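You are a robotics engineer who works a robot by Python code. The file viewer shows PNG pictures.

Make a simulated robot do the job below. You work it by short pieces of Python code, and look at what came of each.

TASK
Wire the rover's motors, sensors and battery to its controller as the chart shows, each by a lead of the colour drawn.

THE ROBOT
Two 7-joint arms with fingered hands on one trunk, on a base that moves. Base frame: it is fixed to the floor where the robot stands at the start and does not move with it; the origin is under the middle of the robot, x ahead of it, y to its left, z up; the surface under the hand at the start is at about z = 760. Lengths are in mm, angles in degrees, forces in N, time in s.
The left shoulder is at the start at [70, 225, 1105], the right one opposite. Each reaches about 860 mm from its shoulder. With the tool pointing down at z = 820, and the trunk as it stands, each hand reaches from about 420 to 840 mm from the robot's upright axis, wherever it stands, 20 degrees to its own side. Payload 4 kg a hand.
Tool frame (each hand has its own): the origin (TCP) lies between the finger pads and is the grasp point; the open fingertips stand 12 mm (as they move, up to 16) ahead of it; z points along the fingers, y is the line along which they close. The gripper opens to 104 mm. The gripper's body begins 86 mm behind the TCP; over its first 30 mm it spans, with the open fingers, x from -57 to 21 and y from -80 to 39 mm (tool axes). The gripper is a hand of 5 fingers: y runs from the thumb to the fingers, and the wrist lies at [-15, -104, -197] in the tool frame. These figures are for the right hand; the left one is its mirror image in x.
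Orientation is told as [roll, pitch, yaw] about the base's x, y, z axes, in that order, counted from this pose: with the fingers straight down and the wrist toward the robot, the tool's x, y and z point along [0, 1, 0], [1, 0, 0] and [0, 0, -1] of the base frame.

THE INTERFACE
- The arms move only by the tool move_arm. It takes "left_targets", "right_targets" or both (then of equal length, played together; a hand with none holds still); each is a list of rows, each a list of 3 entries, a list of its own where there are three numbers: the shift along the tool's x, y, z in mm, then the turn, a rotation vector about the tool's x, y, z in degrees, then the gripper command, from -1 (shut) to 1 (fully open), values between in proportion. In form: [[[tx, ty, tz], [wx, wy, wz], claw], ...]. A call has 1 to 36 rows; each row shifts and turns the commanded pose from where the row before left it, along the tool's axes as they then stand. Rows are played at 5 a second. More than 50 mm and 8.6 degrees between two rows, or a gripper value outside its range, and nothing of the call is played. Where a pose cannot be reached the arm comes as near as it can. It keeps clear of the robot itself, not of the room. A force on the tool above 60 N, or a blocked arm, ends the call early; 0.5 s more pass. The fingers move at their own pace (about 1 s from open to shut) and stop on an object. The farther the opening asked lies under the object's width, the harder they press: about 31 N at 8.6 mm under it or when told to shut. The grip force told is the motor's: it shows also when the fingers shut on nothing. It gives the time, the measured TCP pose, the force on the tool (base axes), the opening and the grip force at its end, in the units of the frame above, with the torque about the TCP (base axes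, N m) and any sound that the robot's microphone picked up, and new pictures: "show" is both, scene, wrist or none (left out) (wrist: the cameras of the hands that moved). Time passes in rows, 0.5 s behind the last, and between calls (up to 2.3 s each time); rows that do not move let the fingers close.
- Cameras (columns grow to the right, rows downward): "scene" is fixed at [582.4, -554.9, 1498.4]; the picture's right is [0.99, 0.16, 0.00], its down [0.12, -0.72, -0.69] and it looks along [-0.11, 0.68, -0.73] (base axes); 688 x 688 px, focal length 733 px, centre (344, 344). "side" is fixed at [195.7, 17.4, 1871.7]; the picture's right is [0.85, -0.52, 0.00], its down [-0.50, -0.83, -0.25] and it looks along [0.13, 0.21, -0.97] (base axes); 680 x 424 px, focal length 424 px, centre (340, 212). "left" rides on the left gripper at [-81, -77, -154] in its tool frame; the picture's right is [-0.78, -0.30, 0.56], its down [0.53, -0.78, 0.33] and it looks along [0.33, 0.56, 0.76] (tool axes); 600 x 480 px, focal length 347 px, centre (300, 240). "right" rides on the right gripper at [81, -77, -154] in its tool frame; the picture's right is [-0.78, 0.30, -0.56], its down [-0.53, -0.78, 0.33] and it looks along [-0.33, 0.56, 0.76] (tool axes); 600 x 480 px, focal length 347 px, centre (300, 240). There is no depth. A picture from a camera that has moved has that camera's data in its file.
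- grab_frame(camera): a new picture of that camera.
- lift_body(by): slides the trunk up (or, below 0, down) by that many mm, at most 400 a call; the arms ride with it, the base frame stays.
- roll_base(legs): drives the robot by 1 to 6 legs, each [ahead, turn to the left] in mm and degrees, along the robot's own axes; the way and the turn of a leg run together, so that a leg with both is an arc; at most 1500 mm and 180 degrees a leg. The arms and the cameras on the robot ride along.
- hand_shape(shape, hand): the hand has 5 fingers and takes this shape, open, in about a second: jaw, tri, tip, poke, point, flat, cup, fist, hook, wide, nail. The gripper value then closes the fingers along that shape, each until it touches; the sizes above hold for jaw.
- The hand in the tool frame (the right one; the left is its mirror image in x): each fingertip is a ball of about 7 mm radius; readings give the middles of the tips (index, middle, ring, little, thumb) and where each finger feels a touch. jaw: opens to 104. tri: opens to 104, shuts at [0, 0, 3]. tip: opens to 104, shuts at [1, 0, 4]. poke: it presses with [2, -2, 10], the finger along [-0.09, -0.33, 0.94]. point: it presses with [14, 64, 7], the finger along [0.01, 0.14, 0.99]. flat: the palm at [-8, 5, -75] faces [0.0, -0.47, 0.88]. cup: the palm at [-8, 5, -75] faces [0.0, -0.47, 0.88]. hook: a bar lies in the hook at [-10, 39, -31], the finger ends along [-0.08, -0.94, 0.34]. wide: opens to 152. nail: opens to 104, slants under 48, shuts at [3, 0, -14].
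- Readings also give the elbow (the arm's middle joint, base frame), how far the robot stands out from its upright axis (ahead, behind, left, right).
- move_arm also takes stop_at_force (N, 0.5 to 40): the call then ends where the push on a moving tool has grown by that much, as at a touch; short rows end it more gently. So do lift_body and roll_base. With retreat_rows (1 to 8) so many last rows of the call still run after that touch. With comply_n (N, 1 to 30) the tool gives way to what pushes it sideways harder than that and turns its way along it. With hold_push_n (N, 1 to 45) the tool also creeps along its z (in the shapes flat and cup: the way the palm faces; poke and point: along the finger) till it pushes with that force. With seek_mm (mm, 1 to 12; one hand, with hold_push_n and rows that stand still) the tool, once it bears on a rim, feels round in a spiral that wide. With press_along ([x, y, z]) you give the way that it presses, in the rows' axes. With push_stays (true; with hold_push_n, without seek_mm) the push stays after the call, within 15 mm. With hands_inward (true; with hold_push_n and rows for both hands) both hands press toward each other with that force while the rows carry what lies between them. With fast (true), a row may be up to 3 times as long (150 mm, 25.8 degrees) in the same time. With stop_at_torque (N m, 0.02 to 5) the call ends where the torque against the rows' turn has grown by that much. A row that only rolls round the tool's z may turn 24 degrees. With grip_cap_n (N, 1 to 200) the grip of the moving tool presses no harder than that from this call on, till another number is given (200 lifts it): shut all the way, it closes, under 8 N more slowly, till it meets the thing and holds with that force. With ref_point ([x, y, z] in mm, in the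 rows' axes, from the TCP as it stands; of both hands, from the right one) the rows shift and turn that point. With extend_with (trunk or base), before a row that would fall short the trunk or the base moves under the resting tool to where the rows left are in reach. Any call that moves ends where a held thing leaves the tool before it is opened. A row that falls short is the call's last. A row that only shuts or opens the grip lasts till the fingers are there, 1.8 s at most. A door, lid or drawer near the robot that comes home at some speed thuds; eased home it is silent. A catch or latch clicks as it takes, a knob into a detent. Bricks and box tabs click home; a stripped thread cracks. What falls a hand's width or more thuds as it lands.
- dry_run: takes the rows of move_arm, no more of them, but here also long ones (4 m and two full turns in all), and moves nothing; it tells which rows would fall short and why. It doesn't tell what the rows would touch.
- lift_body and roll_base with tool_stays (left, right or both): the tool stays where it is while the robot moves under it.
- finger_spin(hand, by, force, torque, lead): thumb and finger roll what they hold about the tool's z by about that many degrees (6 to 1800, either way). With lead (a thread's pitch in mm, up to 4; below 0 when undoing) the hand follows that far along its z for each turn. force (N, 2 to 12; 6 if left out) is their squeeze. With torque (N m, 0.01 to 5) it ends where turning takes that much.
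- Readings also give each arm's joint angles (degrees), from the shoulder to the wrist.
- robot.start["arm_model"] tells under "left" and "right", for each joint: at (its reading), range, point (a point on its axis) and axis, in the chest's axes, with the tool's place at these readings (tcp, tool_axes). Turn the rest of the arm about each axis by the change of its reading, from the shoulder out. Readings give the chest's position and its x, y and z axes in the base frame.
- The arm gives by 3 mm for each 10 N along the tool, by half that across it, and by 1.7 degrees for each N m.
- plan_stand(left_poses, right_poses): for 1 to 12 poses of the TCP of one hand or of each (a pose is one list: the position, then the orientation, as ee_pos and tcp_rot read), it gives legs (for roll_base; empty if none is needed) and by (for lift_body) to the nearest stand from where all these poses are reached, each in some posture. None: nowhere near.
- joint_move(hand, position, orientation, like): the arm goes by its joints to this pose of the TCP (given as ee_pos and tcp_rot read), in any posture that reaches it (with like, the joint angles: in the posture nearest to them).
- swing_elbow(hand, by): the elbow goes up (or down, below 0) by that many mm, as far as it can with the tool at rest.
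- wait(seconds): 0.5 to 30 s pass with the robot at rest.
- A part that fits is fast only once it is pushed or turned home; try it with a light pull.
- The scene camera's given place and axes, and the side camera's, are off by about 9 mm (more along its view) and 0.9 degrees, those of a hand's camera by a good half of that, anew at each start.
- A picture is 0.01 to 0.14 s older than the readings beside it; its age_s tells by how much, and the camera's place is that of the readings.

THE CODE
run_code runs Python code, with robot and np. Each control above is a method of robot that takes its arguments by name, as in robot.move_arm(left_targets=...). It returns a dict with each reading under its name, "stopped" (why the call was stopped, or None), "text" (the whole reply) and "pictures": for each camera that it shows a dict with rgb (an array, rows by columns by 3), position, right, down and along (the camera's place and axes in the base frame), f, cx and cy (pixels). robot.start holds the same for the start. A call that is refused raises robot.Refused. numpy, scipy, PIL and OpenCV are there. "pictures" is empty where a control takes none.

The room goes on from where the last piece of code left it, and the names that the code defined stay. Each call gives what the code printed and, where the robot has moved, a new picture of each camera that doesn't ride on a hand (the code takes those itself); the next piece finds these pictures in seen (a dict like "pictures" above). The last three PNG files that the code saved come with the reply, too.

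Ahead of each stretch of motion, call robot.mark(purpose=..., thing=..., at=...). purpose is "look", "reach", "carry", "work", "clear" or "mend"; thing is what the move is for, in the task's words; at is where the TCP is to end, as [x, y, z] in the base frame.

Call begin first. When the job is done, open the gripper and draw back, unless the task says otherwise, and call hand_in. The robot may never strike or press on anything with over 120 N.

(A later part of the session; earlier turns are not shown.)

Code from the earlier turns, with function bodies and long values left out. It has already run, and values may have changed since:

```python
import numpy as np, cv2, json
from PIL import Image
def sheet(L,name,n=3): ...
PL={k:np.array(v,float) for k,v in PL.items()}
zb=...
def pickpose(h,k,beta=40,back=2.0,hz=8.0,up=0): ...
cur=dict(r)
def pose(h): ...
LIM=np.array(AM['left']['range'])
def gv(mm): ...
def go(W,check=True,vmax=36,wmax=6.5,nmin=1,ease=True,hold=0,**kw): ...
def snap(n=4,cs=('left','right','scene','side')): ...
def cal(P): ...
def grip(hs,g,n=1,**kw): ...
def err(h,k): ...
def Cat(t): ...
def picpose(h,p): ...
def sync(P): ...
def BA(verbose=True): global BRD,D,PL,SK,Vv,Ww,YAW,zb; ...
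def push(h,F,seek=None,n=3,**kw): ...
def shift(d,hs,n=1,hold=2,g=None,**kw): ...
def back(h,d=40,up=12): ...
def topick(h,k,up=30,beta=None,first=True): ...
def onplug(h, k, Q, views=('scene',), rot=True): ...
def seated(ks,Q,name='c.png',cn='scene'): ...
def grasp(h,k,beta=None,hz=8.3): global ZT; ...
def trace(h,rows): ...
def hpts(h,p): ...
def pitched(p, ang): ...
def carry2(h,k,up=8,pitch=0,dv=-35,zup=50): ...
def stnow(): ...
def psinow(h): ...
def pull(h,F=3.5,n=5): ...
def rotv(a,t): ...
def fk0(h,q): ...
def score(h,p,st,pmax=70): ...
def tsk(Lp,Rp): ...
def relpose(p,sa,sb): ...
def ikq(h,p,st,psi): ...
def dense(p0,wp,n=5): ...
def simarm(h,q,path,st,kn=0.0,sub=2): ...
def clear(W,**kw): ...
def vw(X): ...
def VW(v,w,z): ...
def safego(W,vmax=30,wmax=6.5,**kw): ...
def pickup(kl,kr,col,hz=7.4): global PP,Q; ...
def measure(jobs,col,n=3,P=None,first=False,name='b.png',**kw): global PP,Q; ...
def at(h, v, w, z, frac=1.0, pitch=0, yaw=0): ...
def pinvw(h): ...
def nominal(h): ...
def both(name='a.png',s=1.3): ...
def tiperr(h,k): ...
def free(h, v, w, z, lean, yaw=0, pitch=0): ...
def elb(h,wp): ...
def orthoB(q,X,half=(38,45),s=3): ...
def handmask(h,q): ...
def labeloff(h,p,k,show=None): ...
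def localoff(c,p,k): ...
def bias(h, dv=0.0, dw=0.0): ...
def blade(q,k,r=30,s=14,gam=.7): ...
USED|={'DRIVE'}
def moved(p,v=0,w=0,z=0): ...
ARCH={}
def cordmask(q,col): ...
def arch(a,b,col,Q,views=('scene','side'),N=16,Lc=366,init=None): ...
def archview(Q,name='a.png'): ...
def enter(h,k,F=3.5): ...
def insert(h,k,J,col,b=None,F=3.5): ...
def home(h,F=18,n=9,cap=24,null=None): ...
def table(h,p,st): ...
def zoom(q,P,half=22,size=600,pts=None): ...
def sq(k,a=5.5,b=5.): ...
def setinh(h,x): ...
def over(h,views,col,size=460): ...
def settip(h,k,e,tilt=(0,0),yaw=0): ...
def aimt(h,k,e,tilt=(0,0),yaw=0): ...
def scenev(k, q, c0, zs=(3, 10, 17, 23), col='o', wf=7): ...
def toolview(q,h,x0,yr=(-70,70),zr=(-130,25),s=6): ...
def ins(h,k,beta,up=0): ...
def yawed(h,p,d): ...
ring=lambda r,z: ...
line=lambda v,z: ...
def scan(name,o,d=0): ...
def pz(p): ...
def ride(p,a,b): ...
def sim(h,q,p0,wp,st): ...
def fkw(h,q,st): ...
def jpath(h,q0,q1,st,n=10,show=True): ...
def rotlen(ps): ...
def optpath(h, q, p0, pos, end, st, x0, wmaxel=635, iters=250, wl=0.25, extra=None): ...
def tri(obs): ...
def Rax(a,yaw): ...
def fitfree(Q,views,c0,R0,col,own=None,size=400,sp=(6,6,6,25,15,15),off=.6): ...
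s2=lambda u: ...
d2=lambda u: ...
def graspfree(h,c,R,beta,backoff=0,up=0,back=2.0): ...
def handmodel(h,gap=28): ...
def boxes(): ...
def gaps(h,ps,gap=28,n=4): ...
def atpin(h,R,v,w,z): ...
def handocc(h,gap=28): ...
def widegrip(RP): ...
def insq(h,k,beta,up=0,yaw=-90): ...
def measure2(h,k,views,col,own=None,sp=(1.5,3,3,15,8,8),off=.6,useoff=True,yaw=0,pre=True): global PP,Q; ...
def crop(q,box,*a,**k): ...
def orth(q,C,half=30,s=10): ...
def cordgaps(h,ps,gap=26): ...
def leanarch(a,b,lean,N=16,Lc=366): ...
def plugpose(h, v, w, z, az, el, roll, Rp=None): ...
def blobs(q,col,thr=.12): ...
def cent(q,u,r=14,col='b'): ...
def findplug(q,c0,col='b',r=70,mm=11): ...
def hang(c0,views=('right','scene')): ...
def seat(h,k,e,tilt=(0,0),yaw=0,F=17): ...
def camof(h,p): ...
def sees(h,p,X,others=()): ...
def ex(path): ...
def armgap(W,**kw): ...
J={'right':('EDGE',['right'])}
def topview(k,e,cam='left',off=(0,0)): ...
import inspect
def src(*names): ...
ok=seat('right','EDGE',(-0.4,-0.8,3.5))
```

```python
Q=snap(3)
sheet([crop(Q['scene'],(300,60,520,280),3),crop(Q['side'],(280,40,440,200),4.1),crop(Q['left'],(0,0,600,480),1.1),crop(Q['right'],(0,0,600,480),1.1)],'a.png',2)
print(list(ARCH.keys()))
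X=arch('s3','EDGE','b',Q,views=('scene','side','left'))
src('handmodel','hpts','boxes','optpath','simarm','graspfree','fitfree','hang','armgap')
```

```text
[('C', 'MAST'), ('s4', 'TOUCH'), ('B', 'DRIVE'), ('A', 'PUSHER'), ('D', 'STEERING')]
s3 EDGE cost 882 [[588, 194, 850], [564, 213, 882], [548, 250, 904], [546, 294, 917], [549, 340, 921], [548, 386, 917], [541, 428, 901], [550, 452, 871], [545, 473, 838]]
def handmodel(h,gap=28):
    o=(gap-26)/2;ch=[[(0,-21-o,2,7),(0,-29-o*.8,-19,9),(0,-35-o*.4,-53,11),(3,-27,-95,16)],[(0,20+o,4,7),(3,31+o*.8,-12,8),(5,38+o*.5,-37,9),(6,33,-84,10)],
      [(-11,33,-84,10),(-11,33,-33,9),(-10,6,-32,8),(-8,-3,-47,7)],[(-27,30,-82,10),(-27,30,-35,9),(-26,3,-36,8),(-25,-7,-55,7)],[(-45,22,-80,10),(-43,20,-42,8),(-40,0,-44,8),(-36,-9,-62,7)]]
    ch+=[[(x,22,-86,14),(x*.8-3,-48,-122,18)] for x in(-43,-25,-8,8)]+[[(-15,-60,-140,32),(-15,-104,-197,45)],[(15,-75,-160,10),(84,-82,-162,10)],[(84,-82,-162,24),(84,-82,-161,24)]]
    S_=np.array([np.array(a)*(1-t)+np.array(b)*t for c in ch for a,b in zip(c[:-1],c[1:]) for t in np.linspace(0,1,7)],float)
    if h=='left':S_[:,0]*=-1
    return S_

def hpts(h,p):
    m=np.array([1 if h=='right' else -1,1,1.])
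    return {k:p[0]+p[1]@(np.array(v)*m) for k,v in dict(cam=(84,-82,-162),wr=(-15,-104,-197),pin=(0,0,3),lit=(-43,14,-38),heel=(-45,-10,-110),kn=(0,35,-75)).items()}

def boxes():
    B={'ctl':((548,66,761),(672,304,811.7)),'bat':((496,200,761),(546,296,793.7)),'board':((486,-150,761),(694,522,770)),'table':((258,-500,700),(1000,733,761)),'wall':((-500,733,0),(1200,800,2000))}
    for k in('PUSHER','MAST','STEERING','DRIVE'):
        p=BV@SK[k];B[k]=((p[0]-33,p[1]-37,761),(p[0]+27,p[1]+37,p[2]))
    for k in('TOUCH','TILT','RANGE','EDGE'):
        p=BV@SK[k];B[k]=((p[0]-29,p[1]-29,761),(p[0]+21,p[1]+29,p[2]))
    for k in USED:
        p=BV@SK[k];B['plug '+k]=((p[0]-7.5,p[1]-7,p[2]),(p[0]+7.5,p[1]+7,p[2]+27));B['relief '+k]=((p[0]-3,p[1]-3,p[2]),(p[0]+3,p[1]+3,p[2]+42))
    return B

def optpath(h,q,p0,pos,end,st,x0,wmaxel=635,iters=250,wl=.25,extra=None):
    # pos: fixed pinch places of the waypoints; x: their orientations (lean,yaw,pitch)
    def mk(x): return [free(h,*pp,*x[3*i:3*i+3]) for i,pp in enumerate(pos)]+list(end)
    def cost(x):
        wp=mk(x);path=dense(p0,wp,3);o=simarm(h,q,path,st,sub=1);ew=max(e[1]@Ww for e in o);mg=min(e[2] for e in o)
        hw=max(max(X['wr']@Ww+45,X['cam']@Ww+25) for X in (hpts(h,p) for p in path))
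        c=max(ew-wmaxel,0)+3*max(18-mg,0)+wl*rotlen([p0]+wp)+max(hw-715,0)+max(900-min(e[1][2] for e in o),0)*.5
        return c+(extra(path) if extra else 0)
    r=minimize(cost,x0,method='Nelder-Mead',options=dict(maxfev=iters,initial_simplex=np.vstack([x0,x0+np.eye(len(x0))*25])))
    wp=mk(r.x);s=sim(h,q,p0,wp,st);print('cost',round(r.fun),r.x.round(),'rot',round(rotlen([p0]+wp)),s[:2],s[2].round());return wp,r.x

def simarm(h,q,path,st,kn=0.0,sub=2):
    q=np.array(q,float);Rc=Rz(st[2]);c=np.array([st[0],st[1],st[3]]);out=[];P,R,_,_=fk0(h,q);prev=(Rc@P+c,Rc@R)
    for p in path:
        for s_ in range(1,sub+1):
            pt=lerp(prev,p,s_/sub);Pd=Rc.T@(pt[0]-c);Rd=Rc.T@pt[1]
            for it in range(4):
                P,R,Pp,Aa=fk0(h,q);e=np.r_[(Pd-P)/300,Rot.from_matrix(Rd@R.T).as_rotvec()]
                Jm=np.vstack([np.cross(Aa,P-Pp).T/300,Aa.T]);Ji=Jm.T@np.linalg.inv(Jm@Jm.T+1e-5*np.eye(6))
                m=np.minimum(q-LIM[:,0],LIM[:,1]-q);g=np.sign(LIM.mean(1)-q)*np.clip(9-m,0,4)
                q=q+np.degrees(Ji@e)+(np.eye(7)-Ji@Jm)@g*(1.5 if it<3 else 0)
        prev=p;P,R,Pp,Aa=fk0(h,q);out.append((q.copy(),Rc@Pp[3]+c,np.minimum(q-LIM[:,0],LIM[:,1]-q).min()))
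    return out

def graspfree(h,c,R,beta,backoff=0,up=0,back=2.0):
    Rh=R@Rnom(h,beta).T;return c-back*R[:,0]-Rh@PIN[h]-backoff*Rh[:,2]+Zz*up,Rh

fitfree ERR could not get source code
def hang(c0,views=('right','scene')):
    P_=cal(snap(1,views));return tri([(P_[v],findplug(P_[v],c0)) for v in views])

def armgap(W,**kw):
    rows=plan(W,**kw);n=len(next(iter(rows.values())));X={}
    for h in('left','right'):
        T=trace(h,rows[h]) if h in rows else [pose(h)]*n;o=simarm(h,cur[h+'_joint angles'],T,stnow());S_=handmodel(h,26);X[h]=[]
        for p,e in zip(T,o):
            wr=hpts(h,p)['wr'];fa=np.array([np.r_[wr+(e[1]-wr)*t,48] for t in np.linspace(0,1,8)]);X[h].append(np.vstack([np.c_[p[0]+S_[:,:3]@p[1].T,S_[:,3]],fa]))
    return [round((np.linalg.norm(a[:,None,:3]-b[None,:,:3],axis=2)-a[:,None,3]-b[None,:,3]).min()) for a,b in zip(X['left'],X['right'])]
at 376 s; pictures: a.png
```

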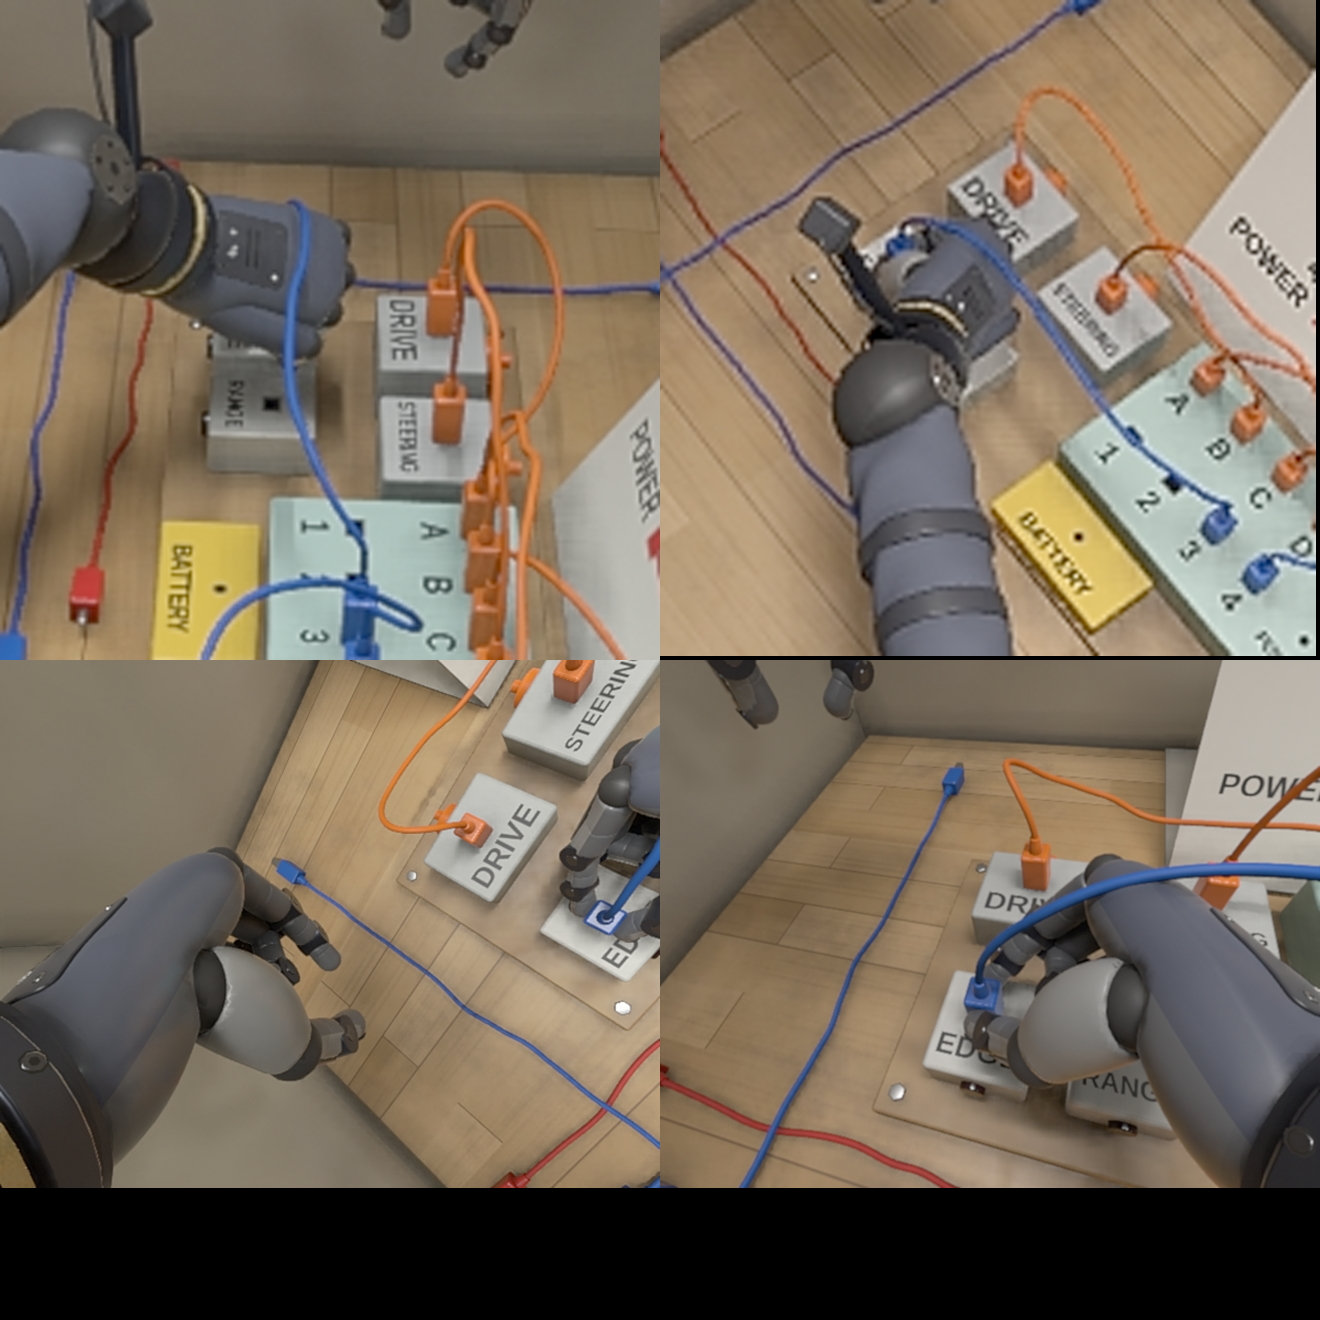

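```python
p=pose('right')
wp=[moved(p,0,-17,6),moved(p,-30,-24,8),moved(p,-75,-28,8),moved(p,-115,-45,12)]
path=dense(p,wp,5)
print(gaps('right',path[2:],26,6))
for i in range(0,len(path),2): print(i,cordgaps('right',[path[i]]))
print(clear({'right':wp},vmax=14))
print(pinvw('right'),pinvw('left'))
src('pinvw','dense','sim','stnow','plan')
```

```text
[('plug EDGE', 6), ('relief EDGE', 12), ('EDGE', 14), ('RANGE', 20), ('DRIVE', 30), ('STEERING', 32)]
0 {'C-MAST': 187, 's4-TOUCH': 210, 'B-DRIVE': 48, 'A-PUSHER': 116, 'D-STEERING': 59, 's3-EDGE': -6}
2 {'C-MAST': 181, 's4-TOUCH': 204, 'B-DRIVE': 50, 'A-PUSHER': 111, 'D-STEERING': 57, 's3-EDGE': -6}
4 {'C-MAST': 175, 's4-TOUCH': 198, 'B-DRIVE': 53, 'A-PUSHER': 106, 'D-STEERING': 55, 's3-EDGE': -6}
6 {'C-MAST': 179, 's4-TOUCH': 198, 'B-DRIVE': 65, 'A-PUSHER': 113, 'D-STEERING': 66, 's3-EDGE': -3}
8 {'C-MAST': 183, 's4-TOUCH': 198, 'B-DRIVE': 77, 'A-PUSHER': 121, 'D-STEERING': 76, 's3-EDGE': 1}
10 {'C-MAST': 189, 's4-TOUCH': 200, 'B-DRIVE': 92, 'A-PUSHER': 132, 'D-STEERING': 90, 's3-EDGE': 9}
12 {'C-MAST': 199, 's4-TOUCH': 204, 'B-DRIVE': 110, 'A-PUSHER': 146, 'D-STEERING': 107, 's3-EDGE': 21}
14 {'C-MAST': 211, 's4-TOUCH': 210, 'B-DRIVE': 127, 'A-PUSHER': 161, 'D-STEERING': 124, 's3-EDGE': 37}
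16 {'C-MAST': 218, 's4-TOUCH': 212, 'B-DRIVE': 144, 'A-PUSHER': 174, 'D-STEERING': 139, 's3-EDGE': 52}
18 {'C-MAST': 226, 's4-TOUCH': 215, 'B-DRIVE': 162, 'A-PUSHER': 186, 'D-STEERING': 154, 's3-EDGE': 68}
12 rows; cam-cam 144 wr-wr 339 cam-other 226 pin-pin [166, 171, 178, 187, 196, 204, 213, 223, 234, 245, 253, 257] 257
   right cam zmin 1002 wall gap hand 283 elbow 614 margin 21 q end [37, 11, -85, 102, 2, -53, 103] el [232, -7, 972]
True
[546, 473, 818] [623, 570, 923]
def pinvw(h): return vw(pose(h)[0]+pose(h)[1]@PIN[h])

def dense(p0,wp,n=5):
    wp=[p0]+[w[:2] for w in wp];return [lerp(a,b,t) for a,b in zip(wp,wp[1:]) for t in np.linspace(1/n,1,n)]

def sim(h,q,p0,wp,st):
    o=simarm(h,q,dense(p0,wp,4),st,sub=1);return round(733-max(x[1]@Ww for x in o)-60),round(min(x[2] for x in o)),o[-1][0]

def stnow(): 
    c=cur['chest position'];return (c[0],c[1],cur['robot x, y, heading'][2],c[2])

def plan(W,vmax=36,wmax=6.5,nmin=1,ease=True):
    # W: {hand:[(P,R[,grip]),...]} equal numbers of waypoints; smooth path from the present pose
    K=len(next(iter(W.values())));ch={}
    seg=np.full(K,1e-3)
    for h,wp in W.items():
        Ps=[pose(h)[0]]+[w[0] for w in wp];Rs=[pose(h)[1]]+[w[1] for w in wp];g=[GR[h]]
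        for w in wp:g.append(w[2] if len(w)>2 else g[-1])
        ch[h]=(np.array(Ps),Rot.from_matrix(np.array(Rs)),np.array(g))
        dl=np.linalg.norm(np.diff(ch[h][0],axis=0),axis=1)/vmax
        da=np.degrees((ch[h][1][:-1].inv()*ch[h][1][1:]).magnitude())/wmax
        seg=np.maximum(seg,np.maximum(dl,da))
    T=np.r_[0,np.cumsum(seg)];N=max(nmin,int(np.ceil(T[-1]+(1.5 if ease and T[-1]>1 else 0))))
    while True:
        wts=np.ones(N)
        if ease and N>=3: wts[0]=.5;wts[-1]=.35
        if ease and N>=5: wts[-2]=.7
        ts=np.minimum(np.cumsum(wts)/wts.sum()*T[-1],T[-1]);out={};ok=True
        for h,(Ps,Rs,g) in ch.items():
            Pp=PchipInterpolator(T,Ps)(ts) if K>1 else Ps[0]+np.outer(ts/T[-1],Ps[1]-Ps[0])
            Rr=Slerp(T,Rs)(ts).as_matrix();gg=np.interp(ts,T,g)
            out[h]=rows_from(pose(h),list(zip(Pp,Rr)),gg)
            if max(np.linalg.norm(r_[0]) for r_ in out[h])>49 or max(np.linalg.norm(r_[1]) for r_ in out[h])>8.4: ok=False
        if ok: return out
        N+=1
at 376 s; pictures: scene, side
```

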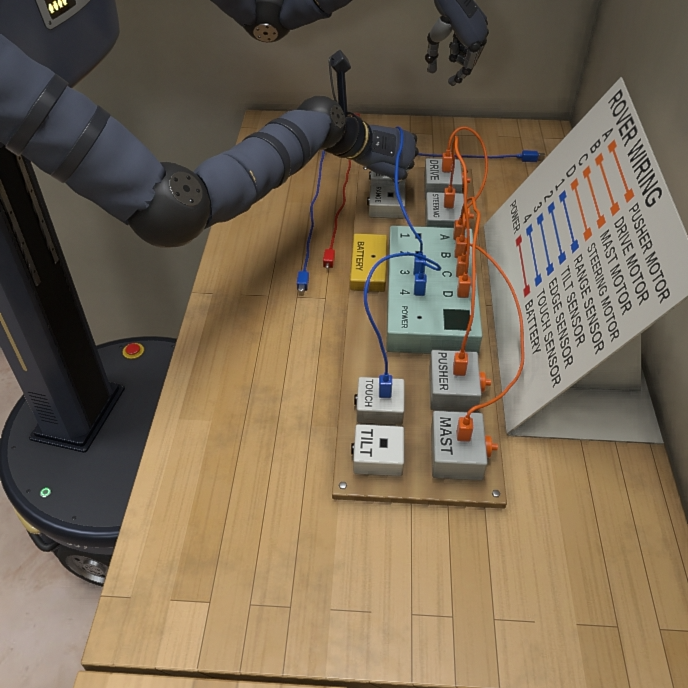

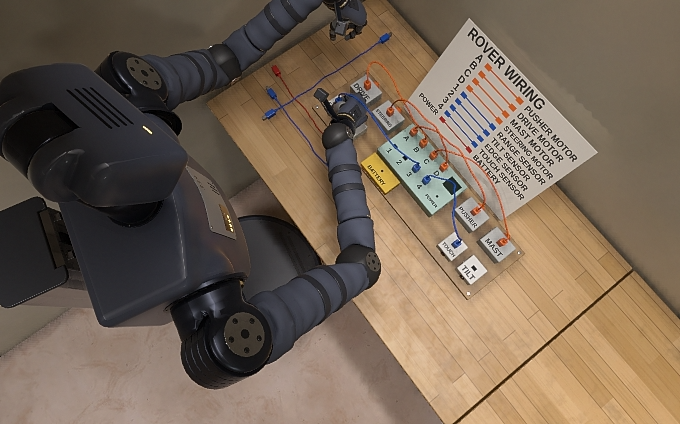

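```python
p=pose('right')
wp=[moved(p,0,-19,4),moved(p,-30,-27,5),moved(p,-75,-30,6),moved(p,-115,-45,10)]
robot.mark(purpose='clear',thing='lead plug in EDGE sensor',at=wp[-1][0].tolist())
grip(['right'],gv(26))
r=go({'right':wp},vmax=14,stop_at_force=2.5,check=False)
Q=snap(3)
sheet([crop(Q['scene'],(300,60,520,280),3),crop(Q['side'],(280,40,440,200),4.1),crop(Q['left'],(0,0,600,480),1.1),crop(Q['right'],(0,0,600,480),1.1)],'a.png',2)
```

```text
t 378.5 stopped None {"right joints allow a turn about the tool's z of": [40.0, -90.0], 'robot x, y, heading': [-10.3, 309.9, -5.6], 'chest position': [-9.4, 310.5, 1232.0]}
  left [568.1, 624.6, 926.8] [7.7, 18.7, -15.9] F [-0.4, 0.7, 0.4] gap 24.2 0.1 q [31, 28, -3, 94, 26, -104, -11] el [264, 660, 993] {'left_mean force': [0.04, 0.05, -0.19]}
  right [499.9, 519.5, 820.5] [40.5, 0.5, 3.2] F [0.4, 0.0, -1.0] gap 27.2 0.1 q [46, -3, -83, 72, 14, -39, 96] el [280, 96, 1008] {'right_mean force': [-0.37, -0.34, -0.39]}
t 384.4 stopped None {"right joints allow a turn about the tool's z of": [60.0, -340.0], 'robot x, y, heading': [-10.3, 309.9, -5.6], 'chest position': [-9.5, 310.3, 1232.2]}
  left [568.1, 624.5, 926.9] [7.7, 18.7, -15.9] F [0.0, -0.4, -0.6] gap 24.2 0.0 q [31, 28, -3, 94, 26, -104, -11] el [264, 660, 993] {}
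  right [389.1, 462.7, 831.5] [40.6, 0.6, 3.2] F [-0.7, -1.0, -0.2] gap 27.2 0.1 q [36, 12, -84, 102, 2, -53, 102] el [227, 13, 967] {}
at 384 s; pictures: scene, side, a.png
```

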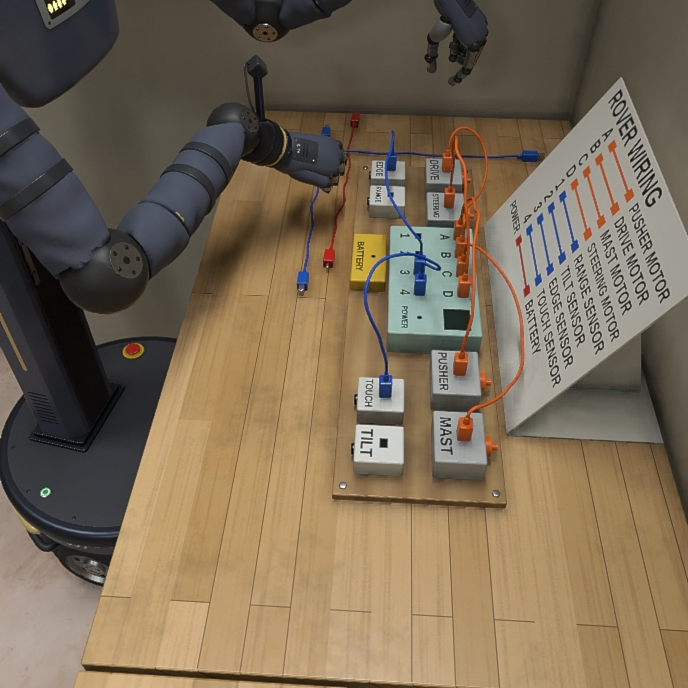

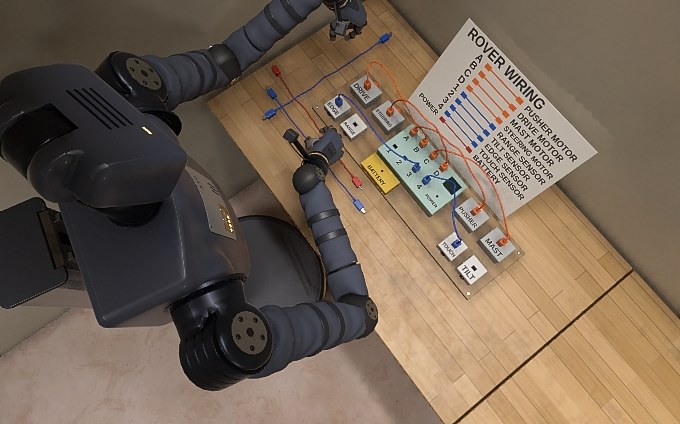

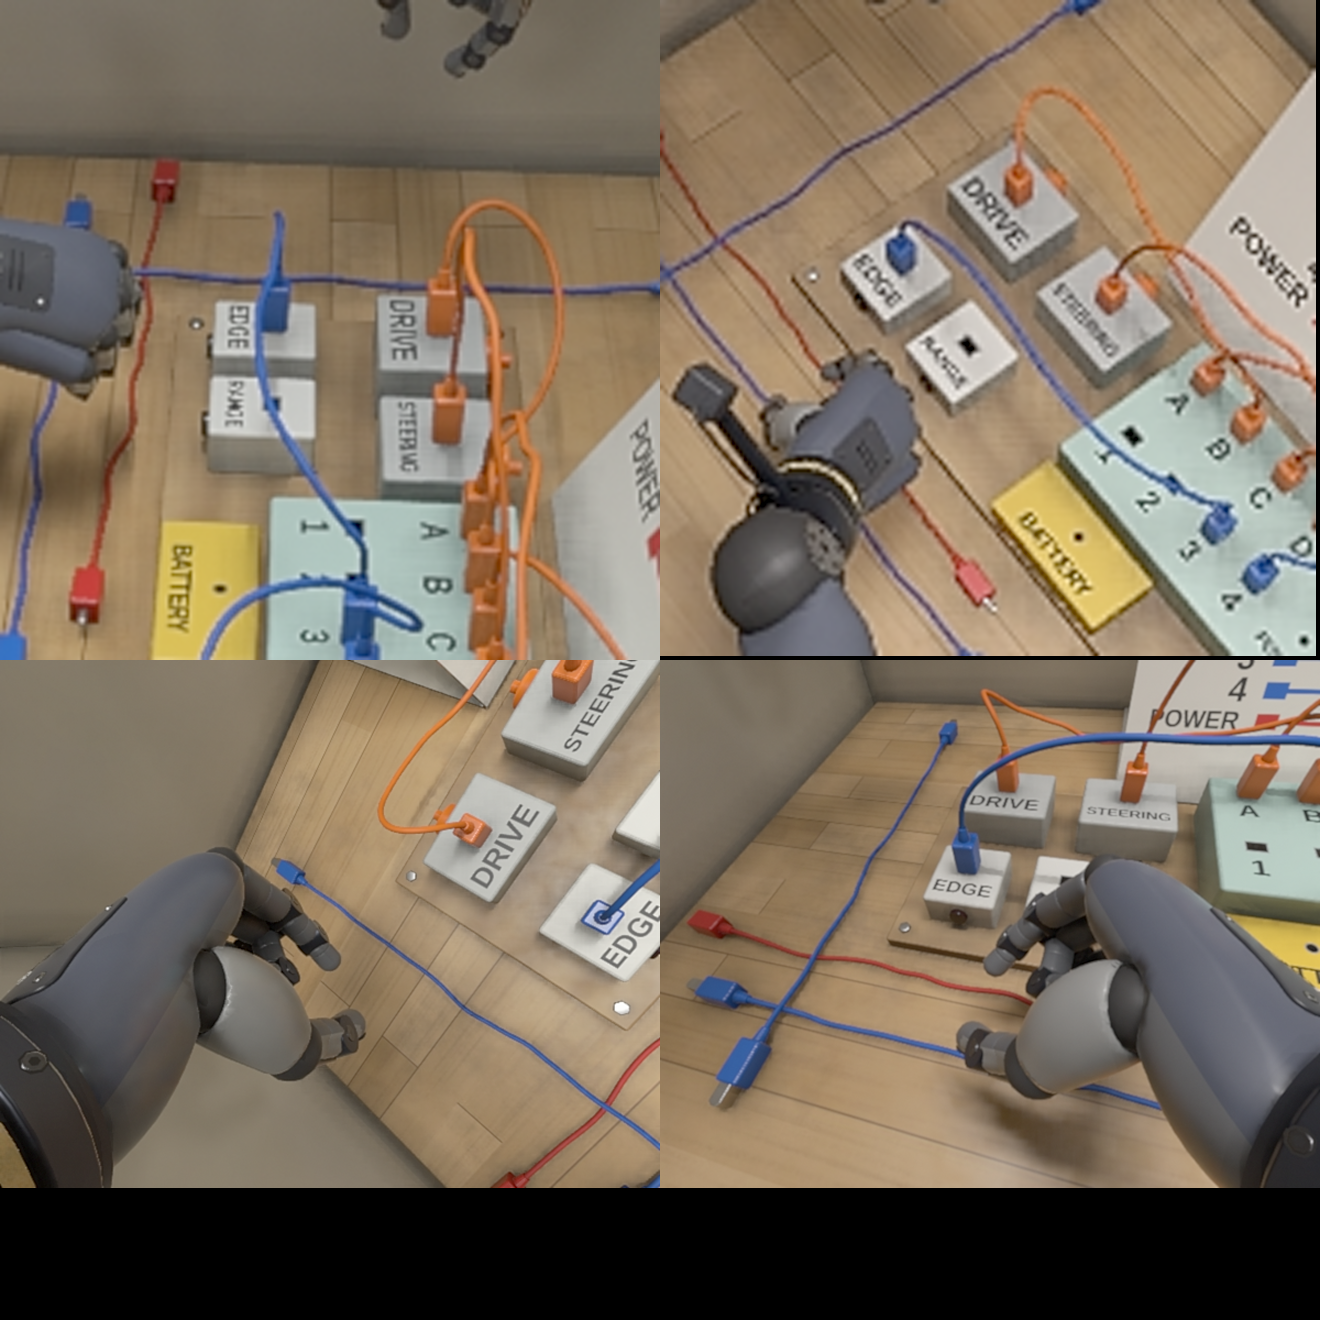

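```python
X=arch('s3','EDGE','b',Q,views=('scene','side','right'),init=ARCH[('s3','EDGE')])
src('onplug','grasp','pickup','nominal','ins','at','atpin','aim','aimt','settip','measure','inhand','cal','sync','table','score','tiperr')
print(PL, LIM)
```

```text
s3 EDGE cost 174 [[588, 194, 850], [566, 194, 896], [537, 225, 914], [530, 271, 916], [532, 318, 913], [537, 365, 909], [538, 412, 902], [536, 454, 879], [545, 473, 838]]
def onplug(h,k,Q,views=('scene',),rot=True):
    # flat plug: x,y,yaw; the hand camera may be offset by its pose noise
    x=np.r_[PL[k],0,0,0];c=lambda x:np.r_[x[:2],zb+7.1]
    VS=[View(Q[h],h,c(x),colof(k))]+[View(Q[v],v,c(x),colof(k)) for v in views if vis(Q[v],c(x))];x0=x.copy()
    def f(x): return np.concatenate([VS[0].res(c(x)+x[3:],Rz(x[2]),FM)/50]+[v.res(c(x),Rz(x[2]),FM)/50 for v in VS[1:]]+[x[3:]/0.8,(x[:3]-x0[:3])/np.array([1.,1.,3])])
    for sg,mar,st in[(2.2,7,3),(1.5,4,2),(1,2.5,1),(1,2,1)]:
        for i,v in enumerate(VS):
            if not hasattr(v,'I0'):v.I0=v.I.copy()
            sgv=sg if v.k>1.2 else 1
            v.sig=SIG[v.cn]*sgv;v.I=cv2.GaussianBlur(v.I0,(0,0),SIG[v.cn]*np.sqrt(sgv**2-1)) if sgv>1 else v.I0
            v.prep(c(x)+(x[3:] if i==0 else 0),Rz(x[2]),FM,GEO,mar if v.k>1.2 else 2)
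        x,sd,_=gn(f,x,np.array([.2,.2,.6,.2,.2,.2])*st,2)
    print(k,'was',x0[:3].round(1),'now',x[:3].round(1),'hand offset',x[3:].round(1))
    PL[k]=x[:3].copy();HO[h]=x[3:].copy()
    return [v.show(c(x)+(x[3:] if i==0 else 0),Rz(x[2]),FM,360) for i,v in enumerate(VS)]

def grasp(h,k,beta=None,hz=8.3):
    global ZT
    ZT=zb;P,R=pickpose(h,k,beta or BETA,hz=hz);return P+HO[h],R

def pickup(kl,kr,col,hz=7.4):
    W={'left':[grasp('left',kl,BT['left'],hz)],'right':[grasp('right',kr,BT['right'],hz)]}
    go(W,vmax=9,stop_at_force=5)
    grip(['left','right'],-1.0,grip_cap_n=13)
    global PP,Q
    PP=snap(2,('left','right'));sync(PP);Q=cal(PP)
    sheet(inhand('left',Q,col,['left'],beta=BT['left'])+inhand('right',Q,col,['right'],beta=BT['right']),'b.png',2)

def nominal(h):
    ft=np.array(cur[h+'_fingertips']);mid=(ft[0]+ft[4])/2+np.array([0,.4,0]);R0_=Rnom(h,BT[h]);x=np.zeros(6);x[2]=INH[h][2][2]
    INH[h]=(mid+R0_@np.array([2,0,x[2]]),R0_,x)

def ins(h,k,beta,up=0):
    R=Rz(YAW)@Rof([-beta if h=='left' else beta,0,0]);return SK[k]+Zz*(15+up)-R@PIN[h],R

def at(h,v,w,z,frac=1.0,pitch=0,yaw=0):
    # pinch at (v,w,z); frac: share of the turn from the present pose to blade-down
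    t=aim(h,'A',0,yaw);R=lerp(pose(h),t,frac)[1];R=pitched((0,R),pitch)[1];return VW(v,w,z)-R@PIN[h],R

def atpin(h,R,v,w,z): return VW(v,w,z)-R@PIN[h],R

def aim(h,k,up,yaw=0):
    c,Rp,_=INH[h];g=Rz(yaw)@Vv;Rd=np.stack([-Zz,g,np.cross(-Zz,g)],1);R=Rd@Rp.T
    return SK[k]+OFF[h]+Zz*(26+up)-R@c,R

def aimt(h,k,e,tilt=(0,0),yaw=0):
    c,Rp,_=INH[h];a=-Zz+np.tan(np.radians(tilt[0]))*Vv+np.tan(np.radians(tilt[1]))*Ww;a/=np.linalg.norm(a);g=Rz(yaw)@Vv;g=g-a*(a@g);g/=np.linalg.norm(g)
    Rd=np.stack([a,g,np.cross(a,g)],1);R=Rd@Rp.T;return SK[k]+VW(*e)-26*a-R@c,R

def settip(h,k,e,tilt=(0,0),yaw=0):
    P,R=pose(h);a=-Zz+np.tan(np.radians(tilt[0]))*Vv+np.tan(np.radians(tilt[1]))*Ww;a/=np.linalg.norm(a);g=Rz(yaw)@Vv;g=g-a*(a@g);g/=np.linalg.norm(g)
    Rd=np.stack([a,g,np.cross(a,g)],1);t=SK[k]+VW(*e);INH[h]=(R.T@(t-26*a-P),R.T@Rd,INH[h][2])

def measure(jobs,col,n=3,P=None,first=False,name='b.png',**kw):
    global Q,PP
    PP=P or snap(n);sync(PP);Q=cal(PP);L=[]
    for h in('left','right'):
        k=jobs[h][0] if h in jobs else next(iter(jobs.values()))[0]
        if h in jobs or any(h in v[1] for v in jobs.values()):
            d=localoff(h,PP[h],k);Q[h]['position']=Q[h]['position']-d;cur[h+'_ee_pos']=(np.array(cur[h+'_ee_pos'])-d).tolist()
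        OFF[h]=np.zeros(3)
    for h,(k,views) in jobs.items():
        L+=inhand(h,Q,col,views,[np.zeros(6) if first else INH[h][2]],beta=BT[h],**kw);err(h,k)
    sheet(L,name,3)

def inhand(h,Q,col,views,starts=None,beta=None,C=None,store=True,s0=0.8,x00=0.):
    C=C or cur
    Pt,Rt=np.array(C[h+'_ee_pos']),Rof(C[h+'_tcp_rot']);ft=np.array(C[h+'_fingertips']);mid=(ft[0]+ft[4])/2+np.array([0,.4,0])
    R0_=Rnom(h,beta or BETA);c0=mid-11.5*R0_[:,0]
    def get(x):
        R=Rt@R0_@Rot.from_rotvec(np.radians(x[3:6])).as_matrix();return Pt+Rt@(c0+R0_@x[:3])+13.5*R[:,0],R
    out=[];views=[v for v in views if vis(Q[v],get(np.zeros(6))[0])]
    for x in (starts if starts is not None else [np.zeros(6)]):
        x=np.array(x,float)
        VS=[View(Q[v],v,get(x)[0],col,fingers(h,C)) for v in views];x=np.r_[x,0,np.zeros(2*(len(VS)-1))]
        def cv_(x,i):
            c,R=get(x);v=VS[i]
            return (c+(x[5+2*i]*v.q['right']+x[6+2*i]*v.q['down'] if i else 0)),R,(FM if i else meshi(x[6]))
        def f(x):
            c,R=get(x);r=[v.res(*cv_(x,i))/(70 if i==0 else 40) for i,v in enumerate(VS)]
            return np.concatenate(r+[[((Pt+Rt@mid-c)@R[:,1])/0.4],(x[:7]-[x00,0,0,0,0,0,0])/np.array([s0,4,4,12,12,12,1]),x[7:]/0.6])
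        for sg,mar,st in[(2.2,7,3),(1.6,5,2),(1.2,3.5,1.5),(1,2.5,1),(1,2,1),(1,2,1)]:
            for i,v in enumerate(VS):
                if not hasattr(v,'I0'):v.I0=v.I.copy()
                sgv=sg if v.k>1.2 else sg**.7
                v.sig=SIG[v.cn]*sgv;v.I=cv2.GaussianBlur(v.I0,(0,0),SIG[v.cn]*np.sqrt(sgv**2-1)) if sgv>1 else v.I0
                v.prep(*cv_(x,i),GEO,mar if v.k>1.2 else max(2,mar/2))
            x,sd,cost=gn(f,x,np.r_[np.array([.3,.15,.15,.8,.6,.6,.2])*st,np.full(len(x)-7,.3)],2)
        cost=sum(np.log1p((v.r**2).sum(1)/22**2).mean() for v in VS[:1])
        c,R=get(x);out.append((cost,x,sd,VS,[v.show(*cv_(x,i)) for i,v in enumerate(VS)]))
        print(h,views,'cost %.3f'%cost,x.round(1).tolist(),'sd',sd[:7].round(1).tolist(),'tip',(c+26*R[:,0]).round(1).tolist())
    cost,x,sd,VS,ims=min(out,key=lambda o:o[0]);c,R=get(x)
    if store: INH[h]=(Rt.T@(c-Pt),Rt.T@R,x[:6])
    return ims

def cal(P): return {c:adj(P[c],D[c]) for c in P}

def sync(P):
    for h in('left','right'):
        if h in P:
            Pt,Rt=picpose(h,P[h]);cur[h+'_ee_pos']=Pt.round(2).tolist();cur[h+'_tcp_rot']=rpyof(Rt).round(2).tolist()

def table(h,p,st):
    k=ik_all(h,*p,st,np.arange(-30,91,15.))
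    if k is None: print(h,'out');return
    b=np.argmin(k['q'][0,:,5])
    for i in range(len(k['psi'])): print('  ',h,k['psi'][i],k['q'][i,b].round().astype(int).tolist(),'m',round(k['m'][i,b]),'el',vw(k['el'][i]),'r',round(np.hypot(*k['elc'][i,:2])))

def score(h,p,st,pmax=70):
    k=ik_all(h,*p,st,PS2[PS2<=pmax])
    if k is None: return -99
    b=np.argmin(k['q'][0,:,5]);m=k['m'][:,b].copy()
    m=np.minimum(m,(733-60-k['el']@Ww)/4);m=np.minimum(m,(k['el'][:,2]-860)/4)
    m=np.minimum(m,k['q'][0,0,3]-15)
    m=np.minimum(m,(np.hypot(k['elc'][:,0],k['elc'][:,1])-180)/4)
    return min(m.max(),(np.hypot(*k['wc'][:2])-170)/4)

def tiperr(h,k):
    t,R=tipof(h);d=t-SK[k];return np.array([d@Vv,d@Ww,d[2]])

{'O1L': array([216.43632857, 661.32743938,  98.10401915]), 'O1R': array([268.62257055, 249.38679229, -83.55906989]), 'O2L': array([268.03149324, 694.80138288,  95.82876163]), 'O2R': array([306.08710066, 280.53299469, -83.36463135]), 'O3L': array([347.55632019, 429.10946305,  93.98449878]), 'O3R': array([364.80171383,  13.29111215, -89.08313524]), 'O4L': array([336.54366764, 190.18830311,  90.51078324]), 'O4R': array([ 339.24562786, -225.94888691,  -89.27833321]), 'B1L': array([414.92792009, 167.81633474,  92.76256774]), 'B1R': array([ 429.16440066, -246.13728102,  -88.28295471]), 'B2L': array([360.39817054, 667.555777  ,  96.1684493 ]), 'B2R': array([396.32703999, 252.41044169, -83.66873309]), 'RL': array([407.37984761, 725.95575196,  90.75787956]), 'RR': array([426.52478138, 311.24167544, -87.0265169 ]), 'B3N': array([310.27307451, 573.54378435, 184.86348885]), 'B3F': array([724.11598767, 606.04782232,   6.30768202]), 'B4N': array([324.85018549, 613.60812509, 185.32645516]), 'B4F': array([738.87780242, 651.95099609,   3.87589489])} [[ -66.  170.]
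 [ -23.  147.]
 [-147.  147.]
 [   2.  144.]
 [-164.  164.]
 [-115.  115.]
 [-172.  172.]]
at 384 s; pictures: none, as the robot has not moved
```

```python
ZT=zb;print(zb)
st=stnow();p0=pose('left');q0=cur['left_joint angles']
for yw in (0,4,7):
    e=yawed('left',pickpose('left','B4F',40,hz=7.2),yw);print(yw,{k:vw(v) for k,v in hpts('left',e).items()})
hov=yawed('left',pickpose('left','B4F',40,hz=7.2,up=22),7)
table('left',hov,st)
print('direct',sim('left',q0,p0,[hov],st),rotlen([p0,hov]))
o=simarm('left',q0,dense(p0,[hov],10),st,sub=1)
for x in o: print(x[0].round().astype(int).tolist(),vw(x[1]),round(x[2]))
```

```text
761.6119296992997
0 {'cam': [616, 667, 811], 'wr': [653, 688, 910], 'pin': [794, 580, 770], 'lit': [790, 566, 829], 'heel': [737, 592, 877], 'kn': [734, 547, 820]}
4 {'cam': [611, 654, 811], 'wr': [646, 678, 910], 'pin': [794, 580, 770], 'lit': [791, 566, 829], 'heel': [736, 588, 877], 'kn': [736, 543, 820]}
7 {'cam': [607, 645, 811], 'wr': [641, 670, 910], 'pin': [794, 580, 770], 'lit': [792, 566, 829], 'heel': [736, 585, 877], 'kn': [738, 540, 820]}
   left -30.0 [43, 9, 49, 42, 34, -65, -150] m 22 el [369, 539, 1004] r 418
   left -15.0 [39, 13, 35, 42, 46, -61, -145] m 27 el [358, 560, 996] r 421
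   left 0.0 [37, 17, 22, 42, 58, -57, -141] m 31 el [350, 583, 993] r 429
   left 15.0 [35, 22, 8, 42, 70, -52, -138] m 34 el [344, 607, 996] r 440
   left 30.0 [35, 28, -6, 42, 83, -46, -137] m 35 el [342, 631, 1004] r 455
   left 45.0 [37, 33, -21, 42, 97, -41, -137] m 35 el [343, 652, 1018] r 471
   left 60.0 [40, 37, -36, 42, 113, -36, -139] m 33 el [348, 669, 1035] r 487
   left 75.0 [44, 41, -53, 42, 131, -31, -144] m 28 el [356, 682, 1055] r 502
   left 90.0 [51, 43, -72, 42, 153, -27, -153] m 11 el [367, 689, 1077] r 514
direct (8, 30, array([  35.74172157,   29.91452966,  -12.22546956,   41.94528757,
         89.02636233,  -43.95839315, -136.54326761])) 82.3029147700536
[29, 29, -4, 93, 27, -96, -17] [317, 641, 989] 19
[28, 29, -4, 92, 28, -89, -24] [310, 646, 986] 26
[26, 30, -5, 90, 30, -81, -31] [303, 650, 984] 34
[25, 31, -5, 87, 33, -73, -39] [297, 655, 982] 42
[24, 31, -6, 84, 37, -65, -49] [294, 658, 982] 50
[24, 32, -7, 79, 42, -57, -60] [293, 661, 983] 55
[25, 32, -8, 73, 50, -50, -74] [297, 662, 986] 55
[27, 32, -9, 66, 61, -45, -91] [304, 660, 990] 55
[30, 31, -10, 56, 74, -43, -113] [318, 651, 995] 54
[35, 28, -8, 42, 85, -46, -137] [342, 634, 1006] 35
at 384 s; pictures: none, as the robot has not moved
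```

```python
ex=lambda path:max(0,15-min(cordgaps('left',path[::2]).values()))*2
wp,x=optpath('left',q0,p0,[(720,580,870)],[hov],st,np.array([-20,-50,-20.]),wmaxel=640,iters=120,extra=ex)
path=dense(p0,wp,5);print(cordgaps('left',path),gaps('left',path,24))
o=simarm('left',q0,path,st,sub=1)
for x in o: print(x[0].round().astype(int).tolist(),vw(x[1]),round(x[2]))
pr=pose('right')
wr=[atpin('right',pr[1],435,350,862),atpin('right',pr[1],440,270,885)]
W={'left':[w+(gv(24),) for w in wp],'right':[w+(gv(26),) for w in wr]}
print(clear(W,vmax=30),armgap(W,vmax=30));pth=dense(pr,wr,5);print(cordgaps('right',pth),gaps('right',pth))
```

```text
cost 21 [-15. -32. -16.] rot 84 (34, 16) [  35.   27.   -4.   42.   82.  -47. -137.]
{'C-MAST': 335, 's4-TOUCH': 379, 'B-DRIVE': 90, 'A-PUSHER': 257, 'D-STEERING': 184, 's3-EDGE': 114} [('wall', 18), ('table', 23), ('board', 70), ('DRIVE', 72)]
[33, 28, -3, 89, 27, -100, -14] [331, 633, 996] 15
[34, 27, -4, 83, 27, -95, -18] [338, 631, 1001] 20
[36, 27, -5, 78, 28, -91, -22] [347, 627, 1007] 24
[39, 27, -5, 71, 29, -87, -26] [356, 623, 1015] 28
[42, 26, -6, 64, 30, -82, -31] [367, 617, 1024] 33
[37, 27, -6, 66, 34, -73, -43] [350, 625, 1010] 42
[34, 28, -6, 66, 40, -63, -58] [335, 632, 1000] 51
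[31, 28, -6, 63, 50, -53, -77] [326, 638, 994] 51
[31, 28, -6, 56, 64, -47, -104] [326, 638, 994] 51
[35, 27, -4, 42, 81, -47, -137] [342, 627, 1003] 35
17 rows; cam-cam 257 wr-wr 437 cam-other 252 pin-pin [272, 335, 376, 405, 431, 453, 470, 479, 481] 481
   left cam zmin 833 wall gap hand 13 elbow 39 margin 14 q end [35, 26, 0, 42, 78, -49, -137] el [342, 621, 1001]
   right cam zmin 1015 wall gap hand 334 elbow 691 margin 24 q end [45, 39, -80, 120, 19, -46, 97] el [197, -148, 1042]
True [178, 200, 219, 232, 244, 252, 255, 260, 269, 280, 294, 308, 315, 318, 320, 320, 320]
{'C-MAST': 179, 's4-TOUCH': 130, 'B-DRIVE': 175, 'A-PUSHER': 161, 'D-STEERING': 149, 's3-EDGE': 45} [('RANGE', 64), ('board', 66), ('table', 67), ('bat', 71)]
at 384 s; pictures: scene, side
```

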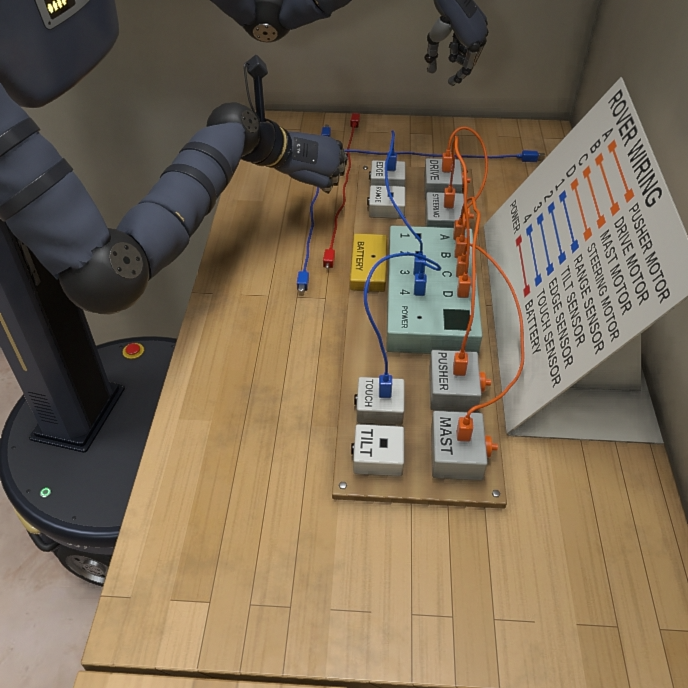

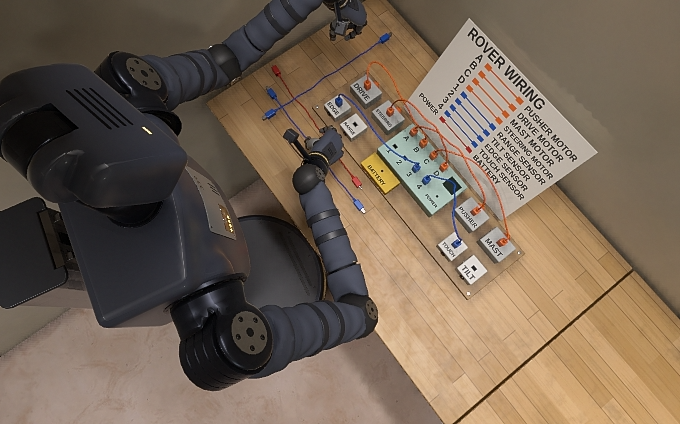

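```python
robot.mark(purpose='reach',thing='blue lead for 2 - TILT sensor',at=hov[0].tolist())
safego(W,vmax=30,hold=1)
PP=snap(3);sync(PP);Q=cal(PP)
ims=onplug('left','B4F',Q,())
sheet(ims+[crop(Q['left'],(0,0,600,480),1.0),crop(Q['scene'],(400,0,620,220),2.4)],'a.png',3)
```

```text
17 rows; cam-cam 257 wr-wr 437 cam-other 252 pin-pin [272, 335, 376, 405, 431, 453, 470, 479, 481] 481
   left cam zmin 833 wall gap hand 13 elbow 39 margin 14 q end [35, 26, 0, 42, 78, -49, -137] el [342, 621, 1001]
   right cam zmin 1015 wall gap hand 334 elbow 691 margin 24 q end [45, 39, -80, 120, 19, -46, 97] el [197, -148, 1042]
t 388.3 stopped None {"left joints allow a turn about the tool's z of": [210.0, -120.0], "right joints allow a turn about the tool's z of": [120.0, -340.0], 'robot x, y, heading': [-10.3, 309.9, -5.6], 'chest position': [-9.5, 310.1, 1232.2]}
  left [734.0, 652.8, 793.3] [50.4, 0.0, -79.1] F [0.4, -0.3, 0.5] gap 24.0 0.0 q [35, 26, 0, 43, 78, -48, -137] el [281, 656, 998] {}
  right [413.8, 307.1, 886.0] [40.6, 0.5, 3.2] F [-0.4, 0.3, -0.2] gap 27.2 0.1 q [45, 39, -80, 120, 18, -46, 97] el [212, -130, 1039] {}
B4F was [738.9 652.    3.9] now [738.9 651.9   5.4] hand offset [ 0.  -0.   0.6]
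at 388 s; pictures: scene, side, a.png
```

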